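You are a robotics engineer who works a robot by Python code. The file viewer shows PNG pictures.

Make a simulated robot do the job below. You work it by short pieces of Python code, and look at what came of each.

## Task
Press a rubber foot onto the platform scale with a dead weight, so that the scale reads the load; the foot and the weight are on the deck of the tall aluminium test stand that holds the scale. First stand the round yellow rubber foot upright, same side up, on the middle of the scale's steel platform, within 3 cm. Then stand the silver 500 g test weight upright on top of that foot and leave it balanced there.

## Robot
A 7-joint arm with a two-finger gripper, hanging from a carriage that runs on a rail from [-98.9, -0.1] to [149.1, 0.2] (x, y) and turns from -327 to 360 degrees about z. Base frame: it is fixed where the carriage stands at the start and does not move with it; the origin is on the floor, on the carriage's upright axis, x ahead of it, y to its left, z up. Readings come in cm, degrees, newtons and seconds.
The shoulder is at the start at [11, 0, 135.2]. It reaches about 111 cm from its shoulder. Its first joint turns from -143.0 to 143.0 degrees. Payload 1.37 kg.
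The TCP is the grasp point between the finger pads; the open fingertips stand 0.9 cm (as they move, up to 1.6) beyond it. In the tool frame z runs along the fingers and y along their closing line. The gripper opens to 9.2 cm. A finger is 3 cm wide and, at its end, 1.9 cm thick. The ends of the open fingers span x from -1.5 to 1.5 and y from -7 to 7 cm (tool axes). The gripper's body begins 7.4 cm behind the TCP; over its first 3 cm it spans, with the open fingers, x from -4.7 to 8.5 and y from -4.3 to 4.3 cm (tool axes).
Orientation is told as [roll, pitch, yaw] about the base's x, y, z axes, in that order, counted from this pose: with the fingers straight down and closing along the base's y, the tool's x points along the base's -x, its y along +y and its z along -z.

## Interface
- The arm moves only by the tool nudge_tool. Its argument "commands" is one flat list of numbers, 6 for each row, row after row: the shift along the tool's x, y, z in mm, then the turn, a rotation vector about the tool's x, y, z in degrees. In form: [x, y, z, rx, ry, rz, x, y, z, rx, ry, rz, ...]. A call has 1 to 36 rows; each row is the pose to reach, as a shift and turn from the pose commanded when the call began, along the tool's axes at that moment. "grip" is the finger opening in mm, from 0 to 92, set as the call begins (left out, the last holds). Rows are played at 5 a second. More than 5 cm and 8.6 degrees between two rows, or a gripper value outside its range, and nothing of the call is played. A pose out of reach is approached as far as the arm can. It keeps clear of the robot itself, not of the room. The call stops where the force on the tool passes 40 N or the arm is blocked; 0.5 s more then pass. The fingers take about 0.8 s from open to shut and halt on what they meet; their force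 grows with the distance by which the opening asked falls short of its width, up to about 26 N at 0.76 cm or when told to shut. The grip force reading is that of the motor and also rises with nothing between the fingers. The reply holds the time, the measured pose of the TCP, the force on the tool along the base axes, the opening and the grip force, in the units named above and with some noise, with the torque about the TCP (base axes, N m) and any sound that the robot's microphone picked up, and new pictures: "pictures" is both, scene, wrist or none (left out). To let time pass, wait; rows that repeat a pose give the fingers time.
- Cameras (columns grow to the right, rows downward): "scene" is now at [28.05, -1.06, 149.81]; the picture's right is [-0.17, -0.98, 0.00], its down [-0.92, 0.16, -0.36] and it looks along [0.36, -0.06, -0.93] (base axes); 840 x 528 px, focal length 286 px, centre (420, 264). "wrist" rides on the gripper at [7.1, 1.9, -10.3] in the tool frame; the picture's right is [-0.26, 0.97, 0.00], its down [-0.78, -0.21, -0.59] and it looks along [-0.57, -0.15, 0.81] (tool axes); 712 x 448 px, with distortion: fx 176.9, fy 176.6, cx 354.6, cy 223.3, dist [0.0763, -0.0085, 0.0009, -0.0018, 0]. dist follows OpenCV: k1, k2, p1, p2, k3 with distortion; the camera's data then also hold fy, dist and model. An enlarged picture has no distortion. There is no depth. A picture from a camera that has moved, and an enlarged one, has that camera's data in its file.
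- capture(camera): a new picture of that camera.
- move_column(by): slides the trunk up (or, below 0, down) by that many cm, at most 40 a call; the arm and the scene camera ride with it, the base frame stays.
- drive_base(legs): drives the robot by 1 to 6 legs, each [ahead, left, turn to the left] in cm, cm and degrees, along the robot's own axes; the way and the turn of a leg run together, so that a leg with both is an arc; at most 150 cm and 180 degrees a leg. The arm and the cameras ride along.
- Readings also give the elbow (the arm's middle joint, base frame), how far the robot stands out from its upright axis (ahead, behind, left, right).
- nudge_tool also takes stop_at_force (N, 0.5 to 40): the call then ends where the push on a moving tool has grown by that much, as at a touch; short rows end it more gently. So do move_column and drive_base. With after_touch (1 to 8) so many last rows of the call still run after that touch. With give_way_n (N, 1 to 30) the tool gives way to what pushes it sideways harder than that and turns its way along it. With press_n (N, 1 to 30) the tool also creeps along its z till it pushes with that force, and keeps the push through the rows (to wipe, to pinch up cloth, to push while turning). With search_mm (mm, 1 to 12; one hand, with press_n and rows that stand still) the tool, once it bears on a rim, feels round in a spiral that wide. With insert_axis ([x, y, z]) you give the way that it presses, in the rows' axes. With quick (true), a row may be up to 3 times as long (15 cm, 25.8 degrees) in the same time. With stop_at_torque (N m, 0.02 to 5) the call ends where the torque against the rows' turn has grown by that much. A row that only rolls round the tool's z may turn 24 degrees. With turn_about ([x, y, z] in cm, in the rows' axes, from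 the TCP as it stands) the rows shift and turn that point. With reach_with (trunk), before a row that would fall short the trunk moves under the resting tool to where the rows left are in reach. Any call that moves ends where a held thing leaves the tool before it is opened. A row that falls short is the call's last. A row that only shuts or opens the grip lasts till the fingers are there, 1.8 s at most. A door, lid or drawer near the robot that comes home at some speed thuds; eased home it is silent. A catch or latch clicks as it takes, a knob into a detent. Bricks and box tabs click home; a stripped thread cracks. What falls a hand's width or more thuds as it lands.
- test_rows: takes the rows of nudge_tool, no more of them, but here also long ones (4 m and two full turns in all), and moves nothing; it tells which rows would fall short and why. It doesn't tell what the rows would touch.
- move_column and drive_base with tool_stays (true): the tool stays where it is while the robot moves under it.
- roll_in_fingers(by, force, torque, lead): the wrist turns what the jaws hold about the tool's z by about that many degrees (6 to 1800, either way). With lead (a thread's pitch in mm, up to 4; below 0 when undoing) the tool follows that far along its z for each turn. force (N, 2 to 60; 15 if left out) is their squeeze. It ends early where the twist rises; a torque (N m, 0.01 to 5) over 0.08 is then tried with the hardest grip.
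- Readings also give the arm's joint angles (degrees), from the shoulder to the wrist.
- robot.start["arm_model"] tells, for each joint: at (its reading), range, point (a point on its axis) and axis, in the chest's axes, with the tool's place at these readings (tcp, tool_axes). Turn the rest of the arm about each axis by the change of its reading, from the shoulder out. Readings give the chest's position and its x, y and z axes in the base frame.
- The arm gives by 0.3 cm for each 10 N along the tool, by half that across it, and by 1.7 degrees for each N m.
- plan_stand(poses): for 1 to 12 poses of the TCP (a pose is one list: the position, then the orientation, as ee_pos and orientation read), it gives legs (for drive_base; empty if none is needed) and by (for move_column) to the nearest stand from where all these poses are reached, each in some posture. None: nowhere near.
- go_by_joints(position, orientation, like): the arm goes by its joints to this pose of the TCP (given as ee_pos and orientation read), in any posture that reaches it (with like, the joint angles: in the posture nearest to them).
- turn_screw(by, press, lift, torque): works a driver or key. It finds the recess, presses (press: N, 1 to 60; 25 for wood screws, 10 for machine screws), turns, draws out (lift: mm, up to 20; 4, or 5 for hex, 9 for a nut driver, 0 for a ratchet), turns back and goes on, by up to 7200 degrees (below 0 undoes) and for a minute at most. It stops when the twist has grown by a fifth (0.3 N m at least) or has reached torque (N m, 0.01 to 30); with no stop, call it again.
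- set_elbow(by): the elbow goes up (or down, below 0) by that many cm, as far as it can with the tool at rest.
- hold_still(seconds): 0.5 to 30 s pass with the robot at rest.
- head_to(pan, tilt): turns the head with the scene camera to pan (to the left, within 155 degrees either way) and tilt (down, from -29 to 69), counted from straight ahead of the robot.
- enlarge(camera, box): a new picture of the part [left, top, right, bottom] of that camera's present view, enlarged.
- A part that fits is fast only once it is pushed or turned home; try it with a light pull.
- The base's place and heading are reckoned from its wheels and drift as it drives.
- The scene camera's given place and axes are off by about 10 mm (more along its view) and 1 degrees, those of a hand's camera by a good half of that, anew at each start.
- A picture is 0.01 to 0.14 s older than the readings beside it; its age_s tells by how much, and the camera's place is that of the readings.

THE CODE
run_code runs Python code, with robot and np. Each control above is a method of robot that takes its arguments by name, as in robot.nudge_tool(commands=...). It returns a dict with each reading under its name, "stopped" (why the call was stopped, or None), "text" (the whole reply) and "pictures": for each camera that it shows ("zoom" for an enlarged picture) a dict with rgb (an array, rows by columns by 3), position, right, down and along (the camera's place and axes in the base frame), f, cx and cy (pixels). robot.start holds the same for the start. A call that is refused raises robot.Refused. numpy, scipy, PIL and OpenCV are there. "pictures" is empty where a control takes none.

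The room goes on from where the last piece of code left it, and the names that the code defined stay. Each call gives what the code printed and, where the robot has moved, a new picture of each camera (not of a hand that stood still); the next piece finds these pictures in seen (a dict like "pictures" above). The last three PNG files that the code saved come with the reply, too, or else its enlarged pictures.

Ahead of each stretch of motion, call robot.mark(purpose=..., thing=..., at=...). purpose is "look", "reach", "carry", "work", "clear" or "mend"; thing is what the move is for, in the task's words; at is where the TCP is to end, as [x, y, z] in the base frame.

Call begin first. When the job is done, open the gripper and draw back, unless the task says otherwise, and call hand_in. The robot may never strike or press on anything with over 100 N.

Request:
begin()

```text
The code runs in /workdir/runs/start0.
clock: 0.0
ee_pos: [61.26, -16.53, 47.42]
orientation: [0.0, -0.1, -0.1]
ft_force: [0.7, -0.5, 0.3]
ft_torque: [0.02, -0.04, 0.02]
width: 9.19
gripper_force: 0.0
joint angles: [0.3, 16.2, 9.3, 0.5, 15.3, -17.6, -23.8]
elbow: [46.6, -10.01, 88.53]
trunk travel left (down, up): [-18.4, 39.7]
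robot x, y, heading: [-0.06, 0.15, -0.1]
stands out: [67.6, 14.0, 10.0, 23.7]
chest position: [0.02, -0.05, 126.76]
chest axes: [[1.0, 0.0, 0.0], [0.0, 1.0, 0.0], [0.0, 0.0, 1.0]]
head pan, tilt: [-9.9, 68.8]
at 0 s; pictures: scene, wrist
```

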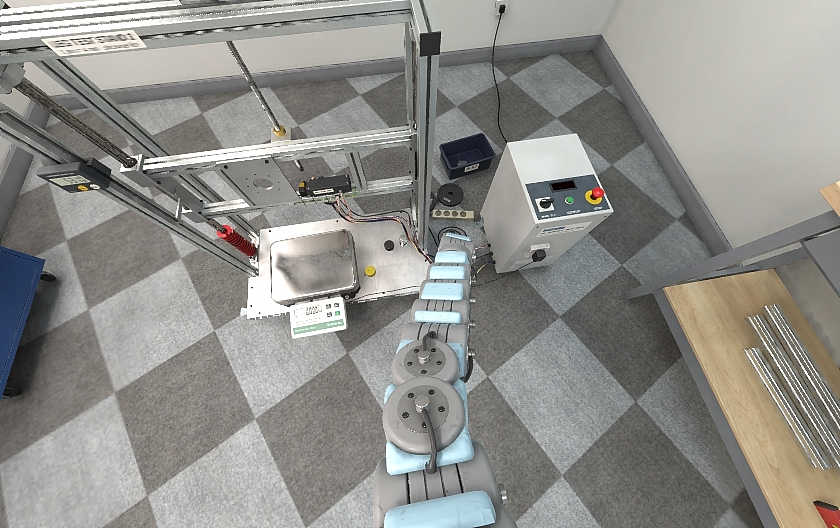

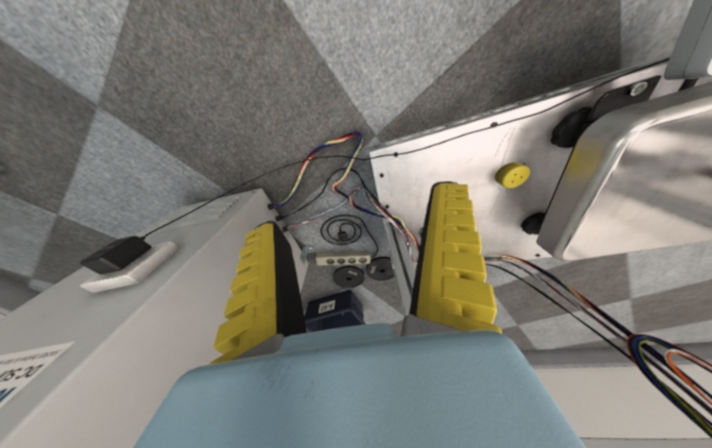

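```python
import numpy as np, cv2
from PIL import Image
print(robot.start.keys())
print(robot.start['arm_model'])
for k,p in robot.start['pictures'].items():
    print(k,{a:b for a,b in p.items() if a!='rgb'})
z1=robot.enlarge(camera='scene',box=[230,190,470,350])
z2=robot.enlarge(camera='scene',box=[345,220,445,290])
z3=robot.enlarge(camera='wrist',box=[440,80,712,280])
for z in (z1,z2,z3):
    print(z['text']); print({a:b for a,b in z['pictures']['zoom'].items() if a!='rgb'}, z['pictures']['zoom']['rgb'].shape)
```

```text
dict_keys(['stopped', 'text', 'clock', 'ee_pos', 'orientation', 'ft_force', 'ft_torque', 'width', 'gripper_force', 'joint angles', 'elbow', 'trunk travel left (down, up)', 'robot x, y, heading', 'stands out', 'chest position', 'chest axes', 'head pan, tilt', 'pictures', 'arm_model'])
{'at': [0.33, 16.21, 9.29, 0.46, 15.3, -17.64, -23.78], 'range': [[-141.0, 141.0], [-24.0, 37.0], [-36.0, 36.0], [-17.0, 37.0], [-164.0, 164.0], [-39.0, 39.0], [-172.0, 172.0]], 'point': [[11.0, 0.0, 8.5], [16.56, -0.03, -12.3], [26.72, -1.19, -21.25], [46.29, -9.99, -38.09], [51.27, -12.19, -42.19], [61.22, -16.59, -57.91], [61.23, -16.59, -63.91]], 'axis': [[0.0, 0.0, -1.0], [-0.0173, -2.9999, 0.0], [-1.3217, 0.0076, -1.501], [-0.9784, -3.786, 0.8422], [0.7305, -0.3227, -0.6019], [-1.2126, -2.744, -0.0006], [0.001, -0.0002, -1.0]], 'slides': [False, False, False, False, False, False, False], 'tcp': [61.24, -16.59, -79.21], 'tool_axes': [[-1.0, 0.001, -0.001], [0.001, 1.0, -0.0002], [0.001, -0.0002, -1.0]]}
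scene {'position': array([ 28.05,  -1.06, 149.81]), 'right': array([-0.1724, -0.985 ,  0.    ]), 'down': array([-0.9181,  0.1606, -0.3624]), 'along': array([ 0.3569, -0.0625, -0.932 ]), 'f': 285.5, 'cx': 420.0, 'cy': 264.0, 'age_s': 0.042}
wrist {'position': array([ 54.03, -14.55,  57.78]), 'right': array([2.637e-01, 9.646e-01, 1.000e-04]), 'down': array([ 0.7783, -0.2128,  0.5907]), 'along': array([ 0.5698, -0.1556, -0.807 ]), 'f': 176.9, 'cx': 354.6, 'cy': 223.3, 'fy': 176.6, 'dist': array([ 0.0763, -0.0085,  0.0009, -0.0018,  0.    ]), 'model': 'radial', 'age_s': 0.04}
3.30 times; it has an f, cx and cy of its own
{'position': array([ 28.05,  -1.06, 149.81]), 'right': array([-0.1724, -0.985 ,  0.    ]), 'down': array([-0.9181,  0.1606, -0.3624]), 'along': array([ 0.3569, -0.0625, -0.932 ]), 'f': 942.2, 'cx': 651.0, 'cy': 244.2, 'age_s': 0.042} (528, 840, 3)
7.54 times; it has an f, cx and cy of its own
{'position': array([ 28.05,  -1.06, 149.81]), 'right': array([-0.1724, -0.985 ,  0.    ]), 'down': array([-0.9181,  0.1606, -0.3624]), 'along': array([ 0.3569, -0.0625, -0.932 ]), 'f': 2153.6, 'cx': 608.6, 'cy': 331.9, 'age_s': 0.042} (528, 840, 3)
2.34 times; it has an f, cx and cy of its own
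{'position': array([ 54.03, -14.55,  57.78]), 'right': array([2.637e-01, 9.646e-01, 1.000e-04]), 'down': array([ 0.7783, -0.2128,  0.5907]), 'along': array([ 0.5698, -0.1556, -0.807 ]), 'f': 413.9, 'cx': -58.4, 'cy': 319.1, 'age_s': 0.04} (449, 712, 3)
at 0 s; pictures: 002_zoom.png, 003_zoom.png, 004_zoom.png
```

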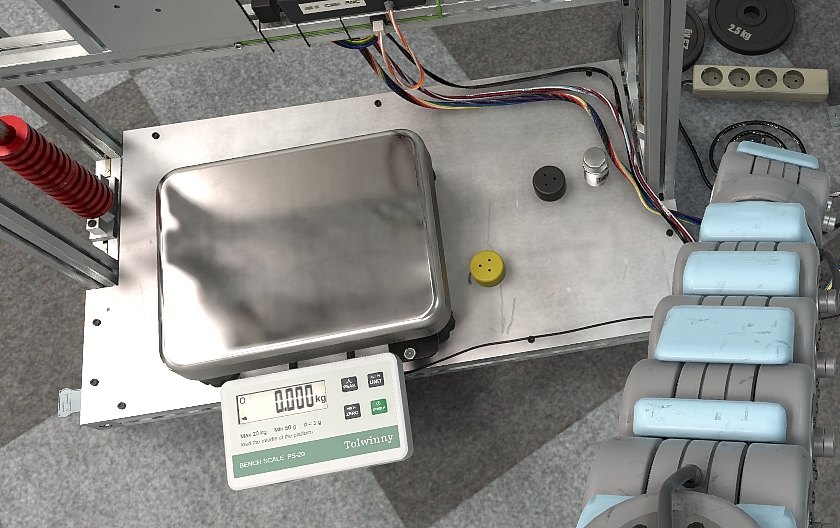

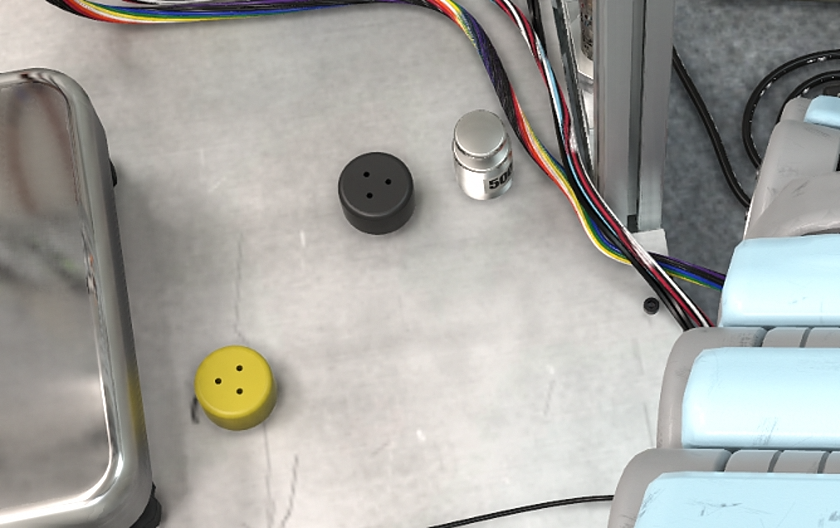

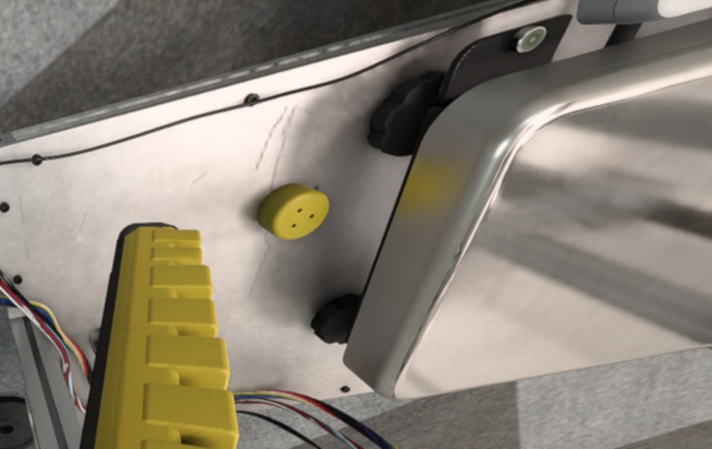

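```python
def ray(p,u,v):
    if 'dist' in p and p['dist'] is not None:
        K=np.array([[p['f'],0,p['cx']],[0,p.get('fy',p['f']),p['cy']],[0,0,1]])
        x,y=cv2.undistortPointsIter(np.array([[[u,v]]],float),K,np.array(p['dist'],float),None,None,(3,100,1e-9))[0,0]
    else:
        x=(u-p['cx'])/p['f']; y=(v-p['cy'])/p['f']
    d=x*np.array(p['right'])+y*np.array(p['down'])+np.array(p['along'])
    return np.array(p['position'],float),d/np.linalg.norm(d)
def tri(*rs):
    A=np.zeros((3,3));b=np.zeros(3)
    for o,d in rs:
        M=np.eye(3)-np.outer(d,d);A+=M;b+=M@o
    X=np.linalg.solve(A,b)
    return X.round(2),[round(float(np.linalg.norm((np.eye(3)-np.outer(d,d))@(X-o))),2) for o,d in rs]
def onz(p,u,v,z):
    o,d=ray(p,u,v);return (o+d*(z-o[2])/d[2]).round(2)
def proj(p,X):
    r=np.array(X,float)-p['position']
    c=np.array([r@p['right'],r@p['down'],r@p['along']])
    if 'dist' in p and p['dist'] is not None:
        K=np.array([[p['f'],0,p['cx']],[0,p.get('fy',p['f']),p['cy']],[0,0,1]])
        return cv2.projectPoints(c[None],np.zeros(3),np.zeros(3),K,np.array(p['dist'],float))[0][0,0]
    return np.array([p['cx']+p['f']*c[0]/c[2],p['cy']+p['f']*c[1]/c[2]])
Z1,Z2,Z3=[z['pictures']['zoom'] for z in (z1,z2,z3)]
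S0=robot.start['pictures']['scene'];W0=robot.start['pictures']['wrist']
print('foot top',tri(ray(Z2,232.3,380),ray(Z3,301.5,217.5)))
print('screw front',tri(ray(Z1,531,339),ray(Z3,251,99)))
print('screw back',tri(ray(Z1,378,103),ray(Z3,345,389)))
print('level',tri(ray(Z1,409.5,353.5),ray(Z3,531,38)))
print('screw right',tri(ray(Z1,669,232),ray(Z3,17,279)))
a=robot.enlarge(camera='scene',box=[150,100,470,300])
b=robot.enlarge(camera='wrist',box=[330,110,560,330])
c=robot.enlarge(camera='wrist',box=[480,220,712,448])
```

```text
foot top (array([78.44, 14.65, 19.96]), [0.23, 0.23])
screw front (array([66.89,  9.73, 17.72]), [0.23, 0.23])
screw back (array([110.67,  29.36,  16.22]), [0.28, 0.28])
level (array([66.7 , 26.42, 21.49]), [0.15, 0.15])
screw right (array([ 80.77, -12.84,  15.54]), [0.34, 0.34])
at 0 s; pictures: 005_zoom.png, 006_zoom.png, 007_zoom.png
```

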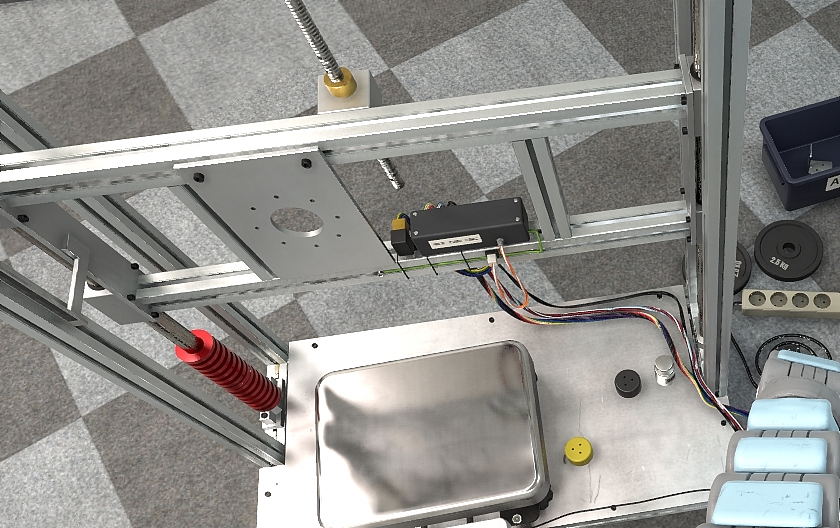

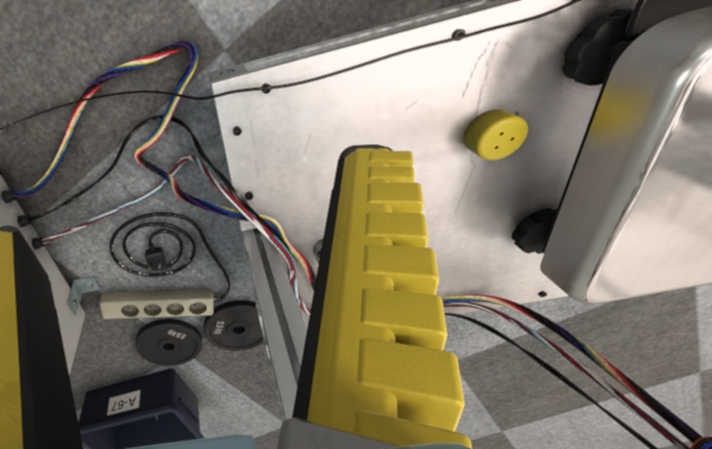

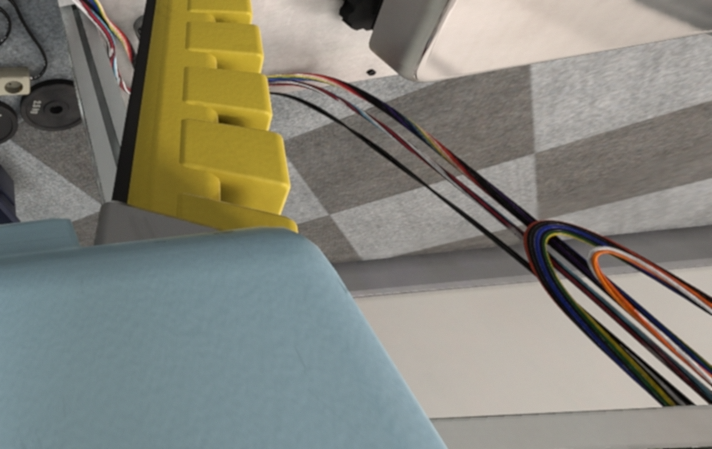

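```python
A5=a['pictures']['zoom'];B6=b['pictures']['zoom'];C7=c['pictures']['zoom']
for n,uv in dict(bl=(124,130),br=(619,60),fl=(82,417),fm=(640,331),upR=(655,205),upR2=(678,195),black=(549,190),wbase=(596,177),yel=(488,272)).items():
    print(n,onz(Z1,*uv,16.5))
for n,uv in dict(fr=(213,82),up1=(243,225),up2=(262,222)).items():
    print(n,onz(B6,*uv,16.5))
# platform corners
print('plat BR',tri(ray(Z1,414,136),ray(Z3,398,395)))
print('plat FR',tri(ray(Z1,431,312),ray(Z3,530,130)))
for z in (26,28,30):
    print(z,[onz(Z1,*uv,z) for uv in [(160,172),(418,130),(440,318),(162,368)]])
# cable loop
print('orange loop',tri(ray(A5,520,307),ray(C7,595,256)))
print('bundle bend',tri(ray(A5,500,308),ray(C7,535,235)))
for z in (50,55,60,65,70,75,80,90):
    print(z,'lower bar',onz(A5,140,310,z),onz(A5,690,232,z),'upper',onz(A5,0,190,z),onz(A5,680,100,z))
d=robot.enlarge(camera='scene',box=[0,0,480,300])
e=robot.enlarge(camera='scene',box=[340,200,560,528])
```

```text
bl [112.8   69.34  16.5 ]
br [111.99 -10.42  16.5 ]
fl [67.12 73.95 16.5 ]
fm [65.93 -6.06 16.5 ]
upR [ 85.39 -11.73  16.5 ]
upR2 [ 86.44 -15.53  16.5 ]
black [90.73  4.05 16.5 ]
wbase [91.67 -3.48 16.5 ]
yel [78.91 14.87 16.5 ]
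fr [ 65.09 -14.01  16.5 ]
up1 [ 84.42 -14.06  16.5 ]
up2 [ 84.61 -11.49  16.5 ]
plat BR (array([96.65, 21.89, 28.42]), [0.38, 0.38])
plat FR (array([70.21, 21.68, 28.05]), [0.08, 0.08])
26 [array([98.85, 58.98, 26.  ]), array([99.26, 21.47, 26.  ]), array([69.77, 20.94, 26.  ]), array([69.22, 58.32, 26.  ])]
28 [array([97.71, 58.01, 28.  ]), array([98.11, 21.11, 28.  ]), array([69.09, 20.59, 28.  ]), array([68.55, 57.36, 28.  ])]
30 [array([96.56, 57.04, 30.  ]), array([96.96, 20.74, 30.  ]), array([68.42, 20.23, 30.  ]), array([67.89, 56.4 , 30.  ])]
orange loop (array([93.71, 17.78, 46.43]), [0.01, 0.01])
bundle bend (array([97.59, 20.62, 42.85]), [1.56, 1.56])
50 lower bar [100.9   74.27  50.  ] [100.49 -10.7   50.  ] upper [128.03  99.02  50.  ] [127.7  -13.45  50.  ]
55 lower bar [97.25 70.5  55.  ] [ 96.86 -10.21  55.  ] upper [123.02  94.    55.  ] [122.7  -12.83  55.  ]
60 lower bar [93.6  66.72 60.  ] [93.23 -9.73 60.  ] upper [118.01  88.99  60.  ] [117.71 -12.21  60.  ]
65 lower bar [89.95 62.95 65.  ] [89.6  -9.25 65.  ] upper [113.    83.98  65.  ] [112.72 -11.59  65.  ]
70 lower bar [86.3  59.17 70.  ] [85.97 -8.77 70.  ] upper [108.    78.96  70.  ] [107.73 -10.97  70.  ]
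75 lower bar [82.65 55.4  75.  ] [82.34 -8.28 75.  ] upper [102.99  73.95  75.  ] [102.74 -10.35  75.  ]
80 lower bar [79.   51.63 80.  ] [78.71 -7.8  80.  ] upper [97.98 68.94 80.  ] [97.75 -9.73 80.  ]
90 lower bar [71.7  44.08 90.  ] [71.46 -6.83 90.  ] upper [87.96 58.91 90.  ] [87.76 -8.49 90.  ]
at 0 s; pictures: 008_zoom.png, 009_zoom.png
```

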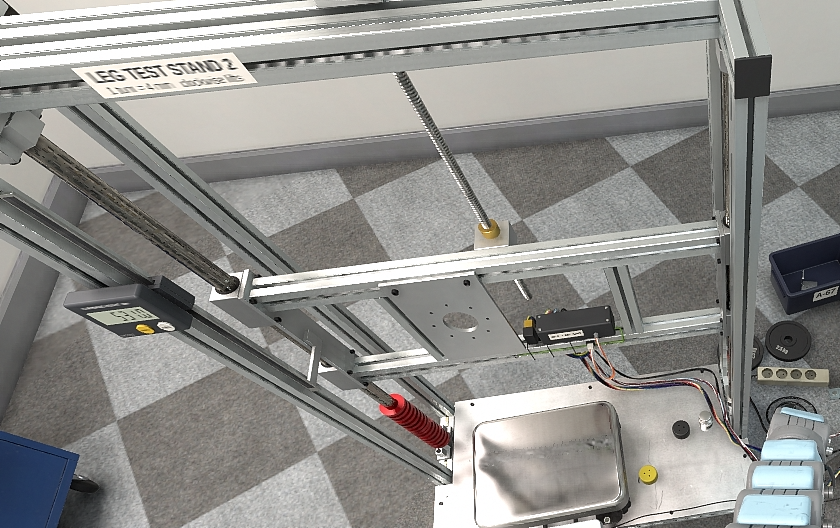

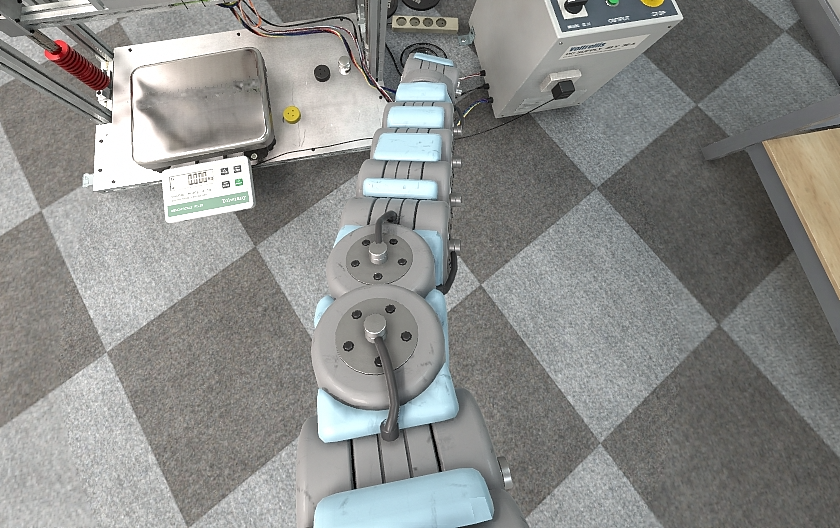

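```python
from scipy.spatial.transform import Rotation as Rot
R0=np.diag([-1.,1,-1])
def Rof(o): return Rot.from_euler('xyz',o,degrees=True).as_matrix()@R0
for name,poses in dict(
  foot=[[78.4,14.6,18,0,-20,80]],
  plat=[[83.3,39.3,30,0,-20,45]],
  w0=[[91.5,-3.5,20,0,-25,0]],
  w1=[[91.5,-3.5,20,0,-25,-45]],
  w2=[[91.5,-3.5,20,0,0,0]],
  w3=[[91.5,-3.5,20,0,-20,-70]],
  all=[[78.4,14.6,18,0,-20,80],[83.3,39.3,30,0,-20,45],[91.5,-3.5,20,0,-25,-40],[83.3,39.3,34,0,-25,20]]).items():
    r=robot.plan_stand(poses=poses); print(name,r['text'])
```

```text
foot legs: None
by: None
plat legs: [[52.38, 0.06, 0.0]]
by: -10.0
w0 legs: None
by: None
w1 legs: None
by: None
w2 legs: [[74.88, 0.09, 0.0]]
by: -10.0
w3 legs: None
by: None
all legs: None
by: None
at 0 s; pictures: scene, wrist
```

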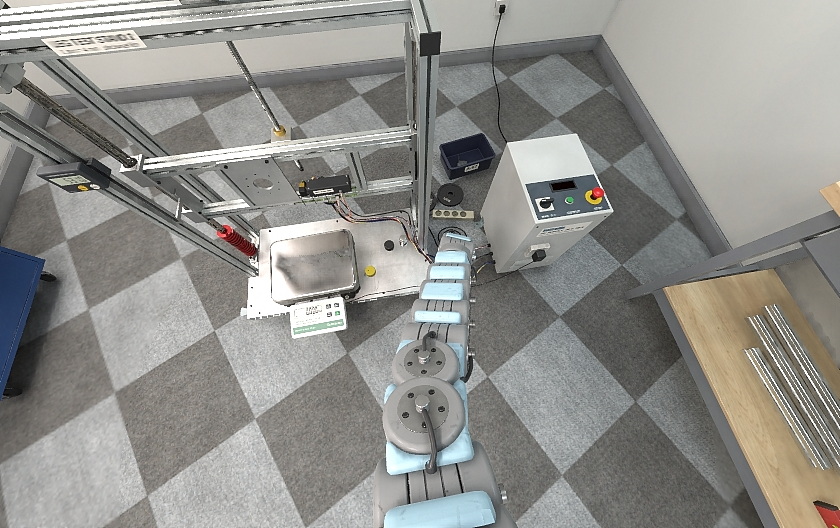

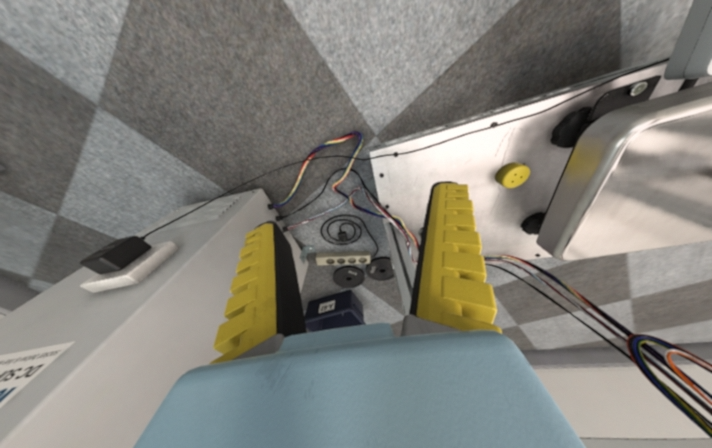

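```python
S=6.82
def rx(a): return Rot.from_euler('x',a,degrees=True).as_matrix()
def ry(a): return Rot.from_euler('y',a,degrees=True).as_matrix()
def rz(a): return Rot.from_euler('z',a,degrees=True).as_matrix()
def fk(q,chest=(0,0,0),head=0):
    R=rz(head); p=np.array(chest,float)+R@np.array([11.,0,0]); R=R@rz(-q[0]); pts=[p.copy()]
    dn=np.array([0,0,-1.])
    for i in range(3): R=R@ry(-q[1]); p=p+R@dn*S; pts.append(p)
    for i in range(2): R=R@rx(-q[2]); p=p+R@dn*S; pts.append(p)
    for i in range(4): R=R@ry(-q[3]); p=p+R@dn*S; pts.append(p)
    R=R@rz(-q[4]); p=p+R@dn*6.08; pts.append(p)
    for i in range(3): R=R@ry(-q[5]); p=p+R@dn*(S if i<2 else 6.0); pts.append(p)
    R=R@rz(-q[6]); p=p+R@dn*15.3; pts.append(p)
    return p,R@RT,np.array(pts)
RT=np.eye(3)
am=robot.start['arm_model'];q0=np.array(am['at'])
p,R,pts=fk(q0); print(p,am['tcp']); RT=R.T@np.array(am['tool_axes']).T; print(RT.round(3))
print(pts.round(2))
print('top cap',[onz(S0,430,43,z) for z in (110,115,120,125,130)])
r=robot.test_rows(commands=[360,0,0,0,0,0]); print(r)
```

```text
[ 61.24249122 -16.59718132 -79.23002995] [61.24, -16.59, -79.21]
[[-1. -0. -0.]
 [-0.  1.  0.]
 [ 0.  0. -1.]]
[[ 1.100e+01  0.000e+00  0.000e+00]
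 [ 1.290e+01 -1.000e-02 -6.550e+00]
 [ 1.656e+01 -3.000e-02 -1.231e+01]
 [ 2.168e+01 -6.000e-02 -1.681e+01]
 [ 2.672e+01 -1.190e+00 -2.126e+01]
 [ 3.156e+01 -3.390e+00 -2.553e+01]
 [ 3.644e+01 -5.590e+00 -2.977e+01]
 [ 4.135e+01 -7.790e+00 -3.396e+01]
 [ 4.629e+01 -1.000e+01 -3.810e+01]
 [ 5.127e+01 -1.220e+01 -4.221e+01]
 [ 5.571e+01 -1.416e+01 -4.587e+01]
 [ 5.932e+01 -1.575e+01 -5.143e+01]
 [ 6.122e+01 -1.659e+01 -5.793e+01]
 [ 6.123e+01 -1.659e+01 -6.393e+01]
 [ 6.124e+01 -1.660e+01 -7.923e+01]]
top cap [array([ 92.92, -14.58, 110.  ]), array([ 84.77, -12.89, 115.  ]), array([ 76.62, -11.19, 120.  ]), array([ 68.48,  -9.49, 125.  ]), array([ 60.33,  -7.79, 130.  ])]
{'stopped': None, 'text': 'every row is in reach', 'every row is in reach': '', 'pictures': {}}
at 0 s; pictures: scene, wrist
```

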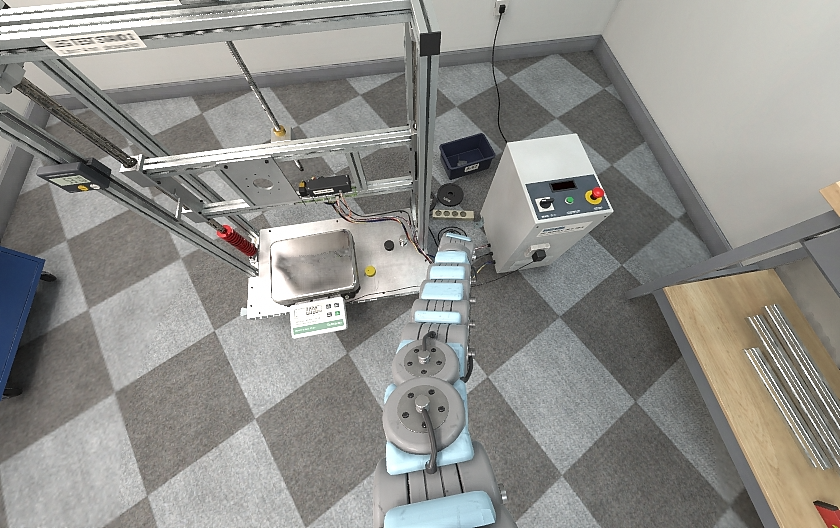

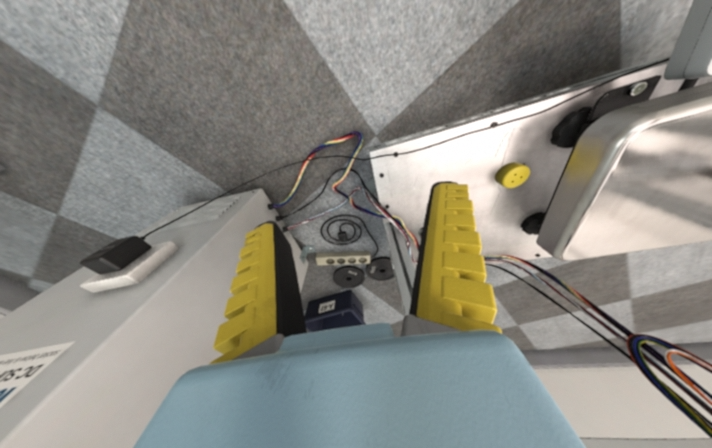

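```python
np.set_printoptions(suppress=True,precision=2,linewidth=160)
lim=np.array(am['range'])
def err(q,P,Rt,ch,head=0):
    p,R,_=fk(q,ch,head); return np.r_[P-p, 20*Rot.from_matrix(Rt@R.T).as_rotvec()]
def ik(q,P,Rt,ch,head=0,n=15):
    q=q.copy()
    for it in range(n):
        e=err(q,P,Rt,ch,head)
        if np.linalg.norm(e)<0.02: break
        J=np.array([(e-err(q+0.01*np.eye(7)[i],P,Rt,ch,head))/0.01 for i in range(7)]).T
        dq=J.T@np.linalg.solve(J@J.T+1e-3*np.eye(6),e)
        dq*=min(1,5/np.abs(dq).max())
        q=np.clip(q+dq,lim[:,0],lim[:,1])
    return q,np.linalg.norm(err(q,P,Rt,ch,head))
boxes=dict(upR=([84,-16.5,16],[106,-11,114]),cross=([91,-11,54],[100,70,88]),top=([84,-16,108],[106,74,115]))
def clear(pts):
    out={}
    for k,(lo,hi) in boxes.items():
        out[k]=round(float(min(np.linalg.norm(np.maximum(0,np.maximum(np.array(lo)-p,p-np.array(hi)))) for p in pts[:-1])),1)
    return out
from scipy.spatial.transform import Slerp
def sim(q,wps,n=8):
    for (P0,o0,c0),(P1,o1,c1) in zip(wps[:-1],wps[1:]):
        sl=Slerp([0,1],Rot.from_matrix([Rof(o0),Rof(o1)]))
        for t in np.linspace(0,1,n+1)[1:]:
            ch=(1-t)*np.array(c0)+t*np.array(c1)
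            q,e=ik(q,(1-t)*np.array(P0)+t*np.array(P1),sl(t).as_matrix(),ch)
        pts=fk(q,ch)[2]
        print(P1,o1,c1,'q',q.round(0),'e %.2f'%e,'elbow',pts[8].round(0),clear(pts))
    return q
H=126.76;L=108.6
st=([61.26,-16.53,47.42],[0,0,0],[0,0,H])
print('A')
sim(q0,[st,(st[0],st[1],[18,0,H]),(st[0],st[1],[36,0,H]),([76,10,48],[0,-15,80],[36,0,H]),([76,10,30],[0,-15,80],[36,0,L]),([78.4,14.6,18],[0,-15,80],[36,0,L]),([78.4,14.6,35],[0,-15,80],[36,0,L]),([83,39,30],[0,-15,45],[36,0,L]),([82,10,36],[0,-20,0],[36,0,L]),([91.5,-3.5,21],[0,-20,-30],[36,0,L]),([83,39,35],[0,-20,20],[36,0,L])])
print('B')
sim(q0,[st,([40,10,42],[0,-15,80],[0,0,H]),([76,10,42],[0,-15,80],[36,0,H]),([76,10,30],[0,-15,80],[36,0,L]),([78.4,14.6,18],[0,-15,80],[36,0,L]),([78.4,14.6,35],[0,-15,80],[36,0,L]),([83,39,30],[0,-15,45],[36,0,L]),([82,10,36],[0,-20,0],[36,0,L]),([91.5,-3.5,21],[0,-20,-30],[36,0,L]),([83,39,35],[0,-20,20],[36,0,L])])
```

```text
A
[61.26, -16.53, 47.42] [0, 0, 0] [18, 0, 126.76] q [-11.  -2.  22.  19.  47. -25.  -0.] e 0.00 elbow [ 41. -16.  83.] {'upR': 22.7, 'cross': 30.3, 'top': 41.8}
[61.26, -16.53, 47.42] [0, 0, 0] [36, 0, 126.76] q [  1. -11.  28.  25.  51. -21.   7.] e 0.00 elbow [ 43. -19.  86.] {'upR': 22.7, 'cross': 30.3, 'top': 38.6}
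[76, 10, 48] [0, -15, 80] [36, 0, 126.76] q [-42.  -6.  22.  22.  54. -20. -42.] e 0.00 elbow [ 60. -11.  82.] {'upR': 16.8, 'cross': 15.7, 'top': 33.0}
[76, 10, 30] [0, -15, 80] [36, 0, 108.6] q [-42.  -6.  22.  23.  54. -20. -42.] e 0.00 elbow [ 60. -11.  64.] {'upR': 16.7, 'cross': 16.3, 'top': 37.0}
[78.4, 14.6, 18] [0, -15, 80] [36, 0, 108.6] q [-54.   2.  13.   9.  54. -14. -67.] e 0.02 elbow [64.  1. 59.] {'upR': 19.8, 'cross': 18.0, 'top': 37.0}
[78.4, 14.6, 35] [0, -15, 80] [36, 0, 108.6] q [-41.  -4.  23.  25.  54. -23. -35.] e 0.00 elbow [63. -8. 66.] {'upR': 17.4, 'cross': 13.6, 'top': 37.0}
[83, 39, 30] [0, -15, 45] [36, 0, 108.6] q [-62.   7.   8.  13.  14. -20.   8.] e 0.00 elbow [65. 18. 64.] {'upR': 33.4, 'cross': 12.4, 'top': 37.0}
[82, 10, 36] [0, -20, 0] [36, 0, 108.6] q [-34.  -5.  13.  28.  10. -26.  44.] e 0.00 elbow [56. -5. 63.] {'upR': 22.2, 'cross': 14.7, 'top': 37.0}
[91.5, -3.5, 21] [0, -20, -30] [36, 0, 108.6] q [-29.   5.  10.   9.   6. -13.  52.] e 0.02 elbow [67. -1. 60.] {'upR': 10.1, 'cross': 11.6, 'top': 37.0}
[83, 39, 35] [0, -20, 20] [36, 0, 108.6] q [-57.   5.   3.  18.  -7. -24.  38.] e 0.00 elbow [62. 18. 63.] {'upR': 35.5, 'cross': 13.7, 'top': 37.0}
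B
[40, 10, 42] [0, -15, 80] [0, 0, 126.76] q [-25.  -3.   9.  19.  34. -21. -65.] e 0.01 elbow [20. -4. 77.] {'upR': 47.6, 'cross': 51.7, 'top': 61.9}
[76, 10, 42] [0, -15, 80] [36, 0, 126.76] q [-25.  -3.   9.  19.  34. -21. -65.] e 0.01 elbow [56. -4. 77.] {'upR': 17.7, 'cross': 15.7, 'top': 37.6}
[76, 10, 30] [0, -15, 80] [36, 0, 108.6] q [-21.  -4.  11.  24.  34. -25. -59.] e 0.01 elbow [55. -6. 61.] {'upR': 17.7, 'cross': 16.3, 'top': 37.0}
[78.4, 14.6, 18] [0, -15, 80] [36, 0, 108.6] q [-31.   3.   6.  11.  33. -16. -72.] e 0.01 elbow [62.  2. 58.] {'upR': 20.2, 'cross': 18.2, 'top': 37.0}
[78.4, 14.6, 35] [0, -15, 80] [36, 0, 108.6] q [-22.  -3.   9.  27.  30. -29. -52.] e 0.00 elbow [58. -3. 62.] {'upR': 19.8, 'cross': 13.6, 'top': 37.0}
[83, 39, 30] [0, -15, 45] [36, 0, 108.6] q [-38.   7.  -5.  13. -10. -20.  -0.] e 0.00 elbow [63. 20. 63.] {'upR': 35.3, 'cross': 12.4, 'top': 36.8}
[82, 10, 36] [0, -20, 0] [36, 0, 108.6] q [-20.  -5.  -3.  28. -11. -26.  18.] e 0.00 elbow [51.  4. 61.] {'upR': 22.2, 'cross': 14.7, 'top': 37.0}
[91.5, -3.5, 21] [0, -20, -30] [36, 0, 108.6] q [ -1.   5.  -0.  10. -17. -13.  43.] e 0.02 elbow [66.  1. 59.] {'upR': 10.1, 'cross': 11.7, 'top': 36.9}
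[83, 39, 35] [0, -20, 20] [36, 0, 108.6] q [-32.   5. -14.  17. -35. -22.  25.] e 0.01 elbow [58. 22. 65.] {'upR': 36.4, 'cross': 13.7, 'top': 37.0}
at 0 s; pictures: none, as the robot has not moved
```

```python
robot.mark(purpose='reach',thing='yellow rubber foot',at=[78.4,14.6,18.5])
r=robot.drive_base(legs=[[36,0,0]],tool_stays=True); print(r['text'])
S1=r['pictures']['scene']; print({a:b for a,b in S1.items() if a!='rgb'})
```

```text
clock: 7.5
ee_pos: [60.82, -16.71, 47.55]
orientation: [0.0, 0.0, -0.2]
ft_force: [0.0, 0.0, 0.2]
ft_torque: [-0.02, 0.05, 0.0]
width: 9.17
gripper_force: 0.1
joint angles: [3.7, -10.3, 27.1, 25.0, 49.9, -21.7, 5.5]
elbow: [42.09, -18.49, 85.66]
trunk travel left (down, up): [-18.5, 39.6]
robot x, y, heading: [35.61, 0.2, -0.3]
stands out: [31.7, 14.0, 10.0, 25.9]
chest position: [35.61, -0.05, 126.73]
chest axes: [[1.0, -0.0031, 0.0006], [0.0031, 1.0, 0.0], [-0.0006, 0.0, 1.0]]
head pan, tilt: [-9.9, 68.8]
{'position': array([ 63.63,  -1.13, 149.89]), 'right': array([-0.18, -0.98, -0.  ]), 'down': array([-0.92,  0.16, -0.36]), 'along': array([ 0.36, -0.06, -0.93]), 'f': 285.5, 'cx': 420.0, 'cy': 264.0, 'age_s': 0.041}
at 7 s; pictures: scene, wrist
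```

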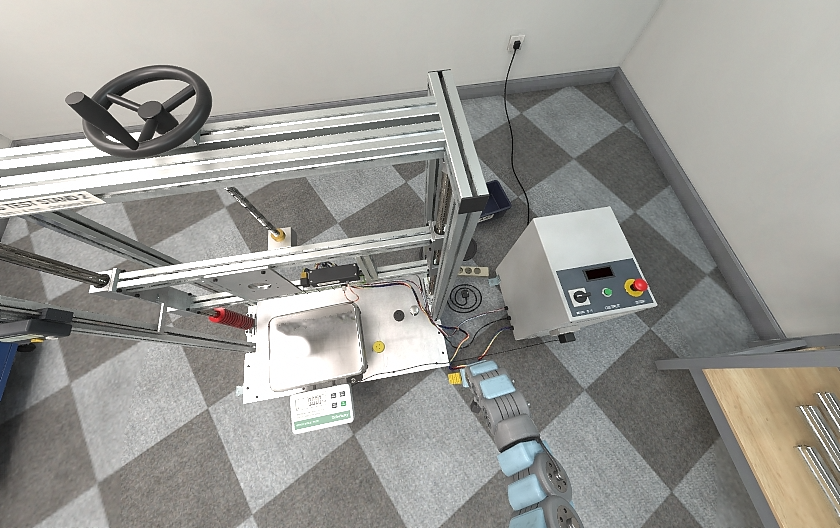

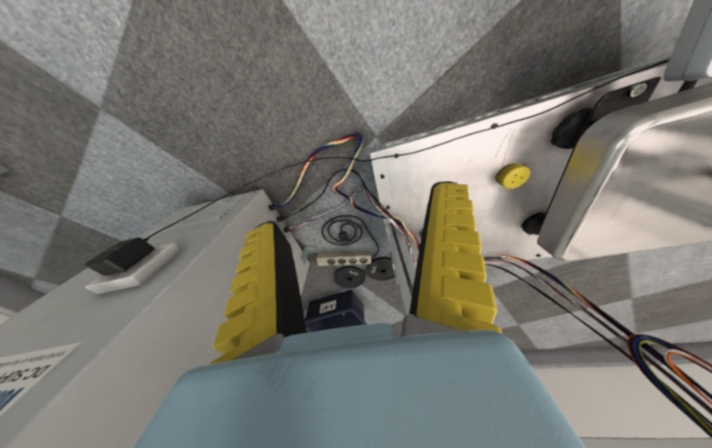

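```python
np.set_printoptions(precision=3)
W1=seen['wrist']
def zoom(cam,box): return robot.enlarge(camera=cam,box=box)['pictures']['zoom']
Y1=zoom('scene',[230,250,470,410])
Y2=zoom('scene',[355,290,455,360])
Y3=zoom('scene',[150,190,470,390])
print(W1['position'])
```

```text
[ 53.71 -14.63  57.8 ]
at 7 s; pictures: 022_zoom.png, 023_zoom.png, 024_zoom.png
```

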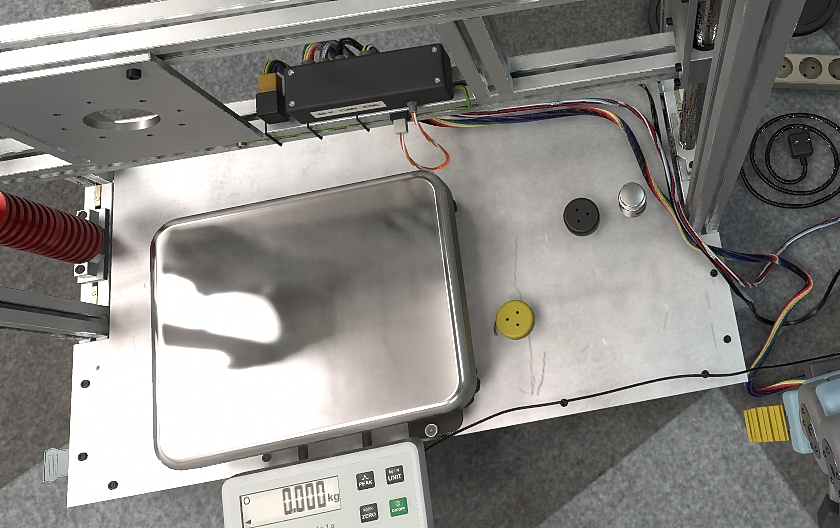

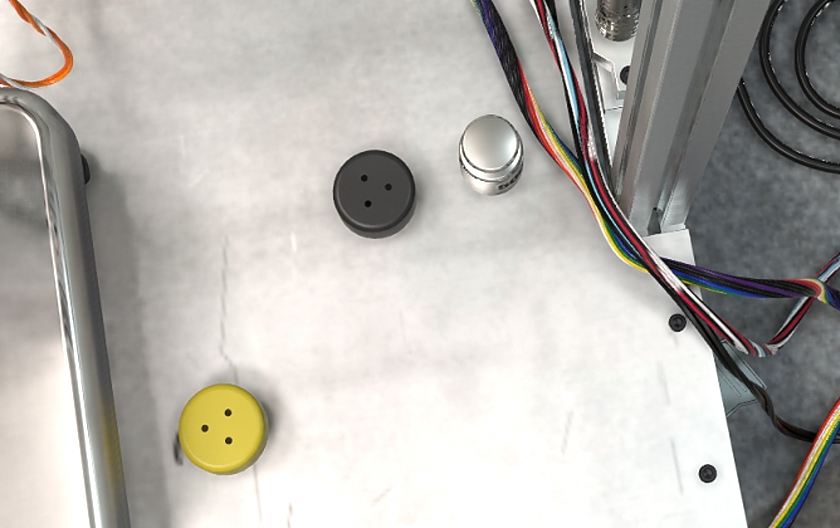

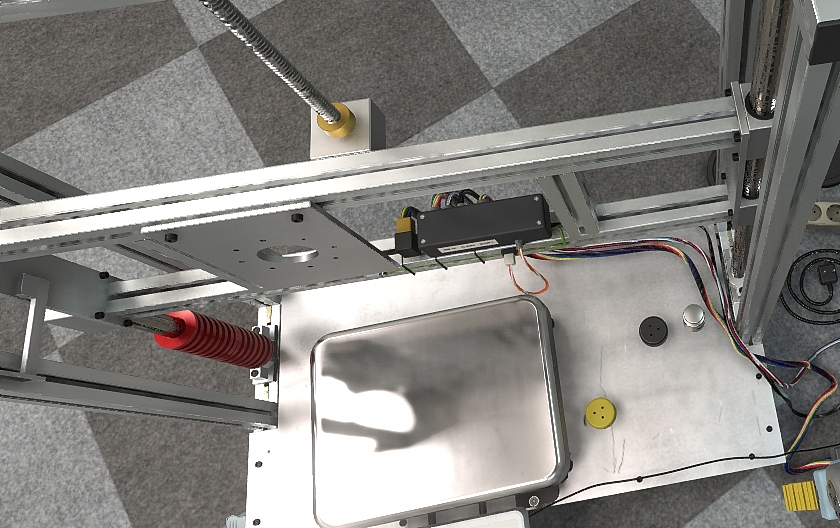

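```python
def T(n,*a): print(n,*tri(*[ray(a[i],*a[i+1]) for i in range(0,len(a),2)]))
T('yellow top',Z2,(232.3,380),Y2,(220.3,427.2))
T('yellow top 3',Z2,(232.3,380),Y2,(220.3,427.2),Z3,(301.5,217.5))
T('black top',Z2,(374.5,183.7),Y2,(373.2,189.5))
T('weight top',Z2,(479,133),Y2,(490,141))
T('screw right',Z2,(651,305),Y2,(677,323))
T('screw front',Z1,(531,339),Y1,(564,402))
T('screw l',Z1,(96,322),Y1,(85,384))
T('screw l2',Z1,(121,405),Y1,(113,485))
T('level',Z1,(409.5,353.5),Y1,(430.5,430))
T('plate bolt UL',A5,(198,177),Y3,(170,238))
T('plate bolt UR',A5,(306,163),Y3,(297,217))
T('plate hole',A5,(296,219),Y3,(288,253))
T('plate LR',A5,(393,268),Y3,(400,267))
T('plate LL',A5,(272,281),Y3,(262,291))
T('box top UL',A5,(415,214),Y3,(421,216))
T('box top LR',A5,(520,219),Y3,(538,222))
T('connector',A5,(492,258),Y3,(509,259))
T('orange loop',A5,(520,307),Y3,(535,294))
T('tie1',A5,(409,279),Y3,(414,274))
T('plat BR',Z1,(408,131),Y1,(428,172))
T('plat BL',Z1,(168,169),Y1,(162,225))
T('plat FL',Z1,(170,368),Y1,(162,462))
T('plat FR',Z1,(434,316),Y1,(460,400))
T('cap',S0,(430,43),S1,(474,203))
T('cable bend',Z1,(585,92),Y1,(600,101))
T('rainbow',Z2,(520,125),Y2,(532,112))
T('rainbow2',Z2,(615,255),Y2,(630,262))
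```

```text
yellow top [78.2  14.51 21.19] [0.09, 0.09]
yellow top 3 [78.4  14.67 19.98] [0.27, 0.1, 0.2]
black top [90.23  3.78 21.29] [0.09, 0.09]
weight top [91.27 -3.52 24.15] [0.06, 0.06]
screw right [ 79.67 -12.82  18.62] [0.1, 0.1]
screw front [66.98  9.76 18.21] [0.07, 0.07]
screw l [80.16 71.25 18.82] [0.0, 0.0]
screw l2 [67.25 67.37 18.72] [0.02, 0.02]
level [66.55 26.3  22.52] [0.1, 0.1]
plate bolt UL [94.75 45.94 81.26] [0.02, 0.02]
plate bolt UR [94.91 34.09 81.  ] [0.03, 0.03]
plate hole [95.   39.69 71.92] [0.05, 0.05]
plate LR [96.51 33.3  57.17] [0.11, 0.11]
plate LL [95.59 49.26 59.46] [0.07, 0.07]
box top UL [100.34  28.01  63.44] [0.13, 0.13]
box top LR [97.09 13.84 63.31] [0.29, 0.29]
connector [94.51 18.88 58.93] [0.09, 0.09]
orange loop [92.32 17.74 48.68] [0.36, 0.36]
tie1 [96.09 32.2  54.66] [0.12, 0.12]
plat BR [97.81 22.47 28.7 ] [0.05, 0.05]
plat BL [96.13 55.45 31.29] [0.11, 0.11]
plat FL [68.5  56.72 27.72] [0.25, 0.25]
plat FR [69.11 21.16 29.18] [0.02, 0.02]
cap [ 84.98 -12.87 114.86] [0.06, 0.06]
cable bend [107.72  -2.65  15.52] [1.41, 1.41]
rainbow [93.53 -6.43 19.89] [0.05, 0.05]
rainbow2 [ 83.78 -10.96  18.2 ] [0.29, 0.29]
at 7 s; pictures: none, as the robot has not moved
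```

```python
from scipy.interpolate import PchipInterpolator, CubicSpline
last=r
def rows_for(wps,step=3.0,astep=6.0,cur=None,nmin=3):
    cur=cur or last
    P=[np.array(cur['ee_pos'],float)]+[np.array(w[0],float) for w in wps]
    O=[np.array(cur['orientation'],float)]+[np.array(w[1],float) for w in wps]
    s=[0]
    for i in range(1,len(P)):
        ang=np.degrees(Rot.from_matrix(Rof(O[i])@Rof(O[i-1]).T).magnitude())
        s.append(s[-1]+max(np.linalg.norm(P[i]-P[i-1])/step,ang/astep,1e-3))
    fP=PchipInterpolator(s,np.array(P)); fO=PchipInterpolator(s,np.array(O))
    n=min(36,max(nmin,int(np.ceil(s[-1]))+2))
    v=np.ones(n); k=min(3,n//2)
    for i in range(k): v[i]=v[-1-i]=(i+1)/(k+1)
    ts=np.cumsum(v)/v.sum()*s[-1]
    Rc=Rof(O[0]); rows=[]
    for t in ts:
        rows.append(np.r_[Rc.T@(fP(t)-P[0])*10,Rot.from_matrix(Rc.T@Rof(fO(t))).as_rotvec(degrees=True)])
    rows=np.array(rows); d=np.diff(np.vstack([np.zeros(6),rows]),axis=0)
    assert np.linalg.norm(d[:,:3],axis=1).max()<49.5 and np.linalg.norm(d[:,3:],axis=1).max()<8.5,(np.linalg.norm(d[:,:3],axis=1).max(),np.linalg.norm(d[:,3:],axis=1).max())
    return [float(x) for x in rows.ravel()]
def go(wps,step=3.0,astep=6.0,nmin=3,**kw):
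    global last
    rows=rows_for(wps,step,astep,nmin=nmin)
    t=robot.test_rows(commands=rows)
    if 'every row is in reach' not in t['text']:
        print('NOT MOVED:',t['text']); return None
    last=robot.nudge_tool(commands=rows,**kw); print(last['text']); return last
robot.mark(purpose='reach',thing='yellow rubber foot',at=[77.8,11.5,48.5])
r=go([([77.8,11.5,48.5],[0,-15,80])],grip=80)
```

```text
clock: 11.1
ee_pos: [77.75, 11.45, 48.5]
orientation: [0.2, -15.2, 79.8]
ft_force: [-0.2, -0.3, 1.1]
ft_torque: [0.02, -0.01, -0.02]
width: 7.99
gripper_force: 1.0
joint angles: [-41.3, -4.3, 20.5, 21.9, 52.5, -21.4, -44.3]
elbow: [60.86, -8.69, 82.03]
joints allow a turn about the tool's z of: [360.0, -270.0]
trunk travel left (down, up): [-18.5, 39.6]
robot x, y, heading: [35.59, 0.2, -0.3]
stands out: [48.6, 14.0, 14.4, 19.1]
chest position: [35.55, 0.0, 126.7]
chest axes: [[1.0, -0.0031, -0.0001], [0.0031, 1.0, -0.0001], [0.0001, 0.0001, 1.0]]
head pan, tilt: [-9.9, 68.8]
at 11 s; pictures: scene, wrist
```

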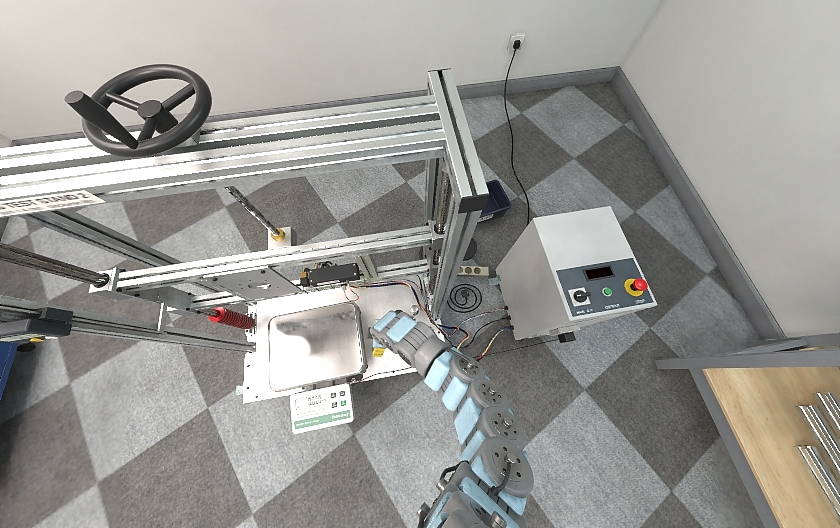

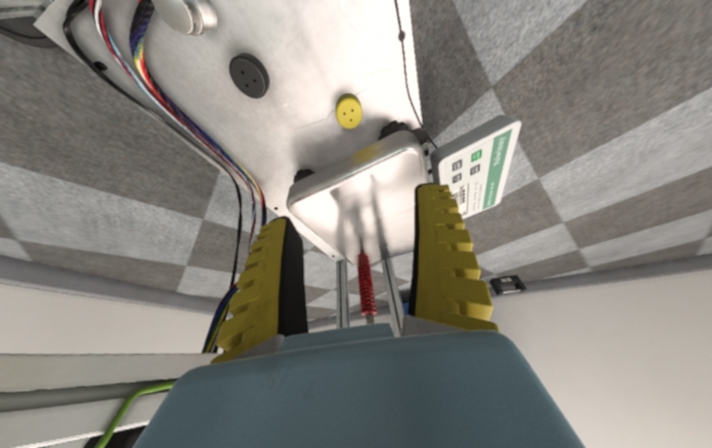

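```python
W2=seen['wrist']; r2=last
V1=zoom('wrist',[290,75,410,150])
V2=zoom('wrist',[120,0,300,113])
V3=zoom('wrist',[240,110,490,280])
```

```text
at 11 s; pictures: 028_zoom.png, 029_zoom.png, 030_zoom.png
```

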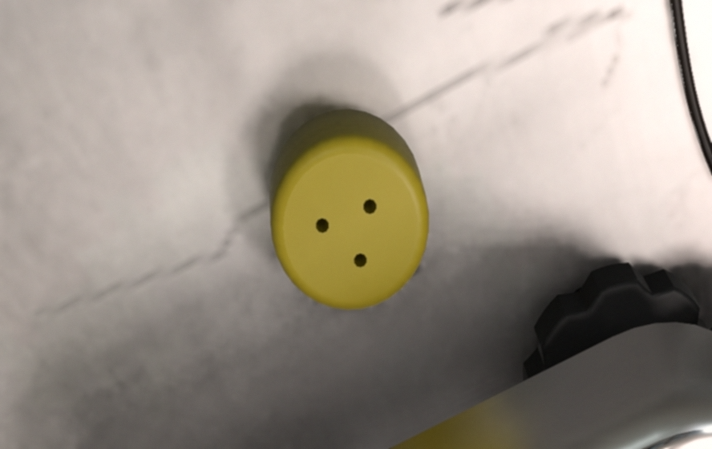

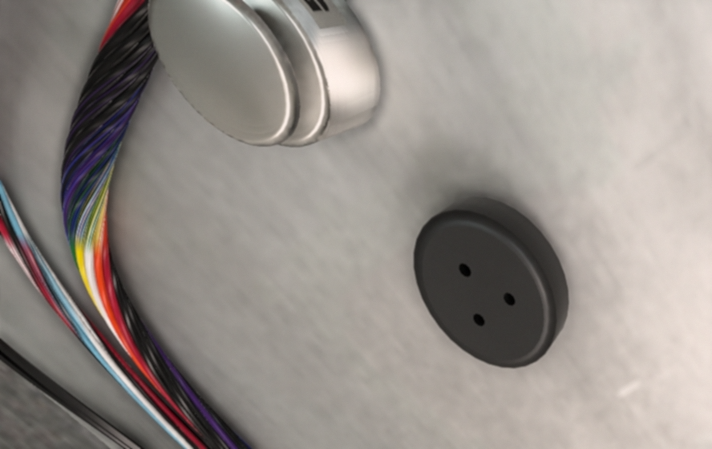

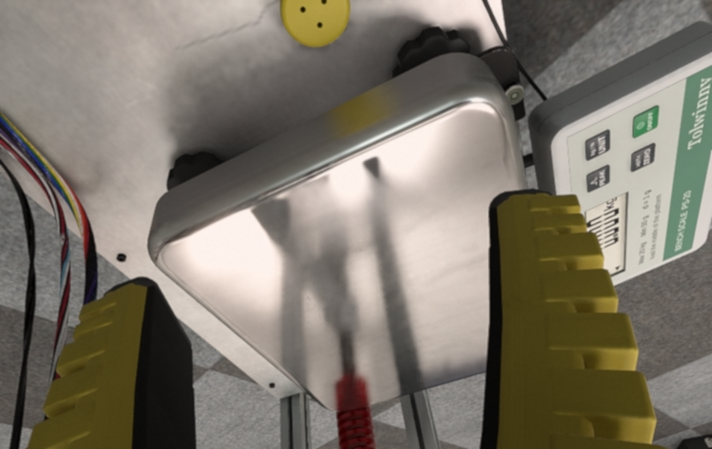

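```python
T('yellow',V1,(350.7,230.7),Z3,(301.5,217.5))
robot.mark(purpose='reach',thing='yellow rubber foot',at=[77.8,11.5,31.0])
last=robot.move_column(by=-17.5); print(last['text']); r3=last
W3=robot.capture(camera='wrist')['pictures']['wrist']
u,v=proj(W3,[78.3,14.6,20]); print(u,v)
U1=zoom('wrist',[int(u-70),int(v-45),int(u+70),int(v+45)])
u,v=proj(W3,[90.3,3.8,20]); print(u,v)
U2=zoom('wrist',[max(0,int(u-140)),max(0,int(v-110)),int(u+100),int(v+60)])
```

```text
yellow [78.26 14.98 19.73] [0.15, 0.15]
clock: 13.8
ee_pos: [77.76, 11.45, 30.91]
orientation: [0.1, -15.3, 79.7]
ft_force: [1.1, -0.3, -0.7]
ft_torque: [-0.03, 0.03, 0.0]
width: 7.99
gripper_force: 0.8
joint angles: [-41.6, -4.3, 20.6, 21.8, 52.6, -21.3, -44.0]
elbow: [61.03, -8.85, 64.44]
trunk travel left (down, up): [-1.0, 57.1]
robot x, y, heading: [35.59, 0.2, -0.3]
stands out: [48.6, 14.0, 14.4, 19.1]
chest position: [35.57, -0.02, 109.21]
chest axes: [[1.0, -0.0031, 0.0001], [0.0031, 1.0, 0.0], [-0.0001, 0.0, 1.0]]
head pan, tilt: [-9.9, 68.8]
355.4455711188368 167.89617821753114
189.86825658759233 126.86161497515506
at 14 s; pictures: scene, wrist, 033_zoom.png, 034_zoom.png
```

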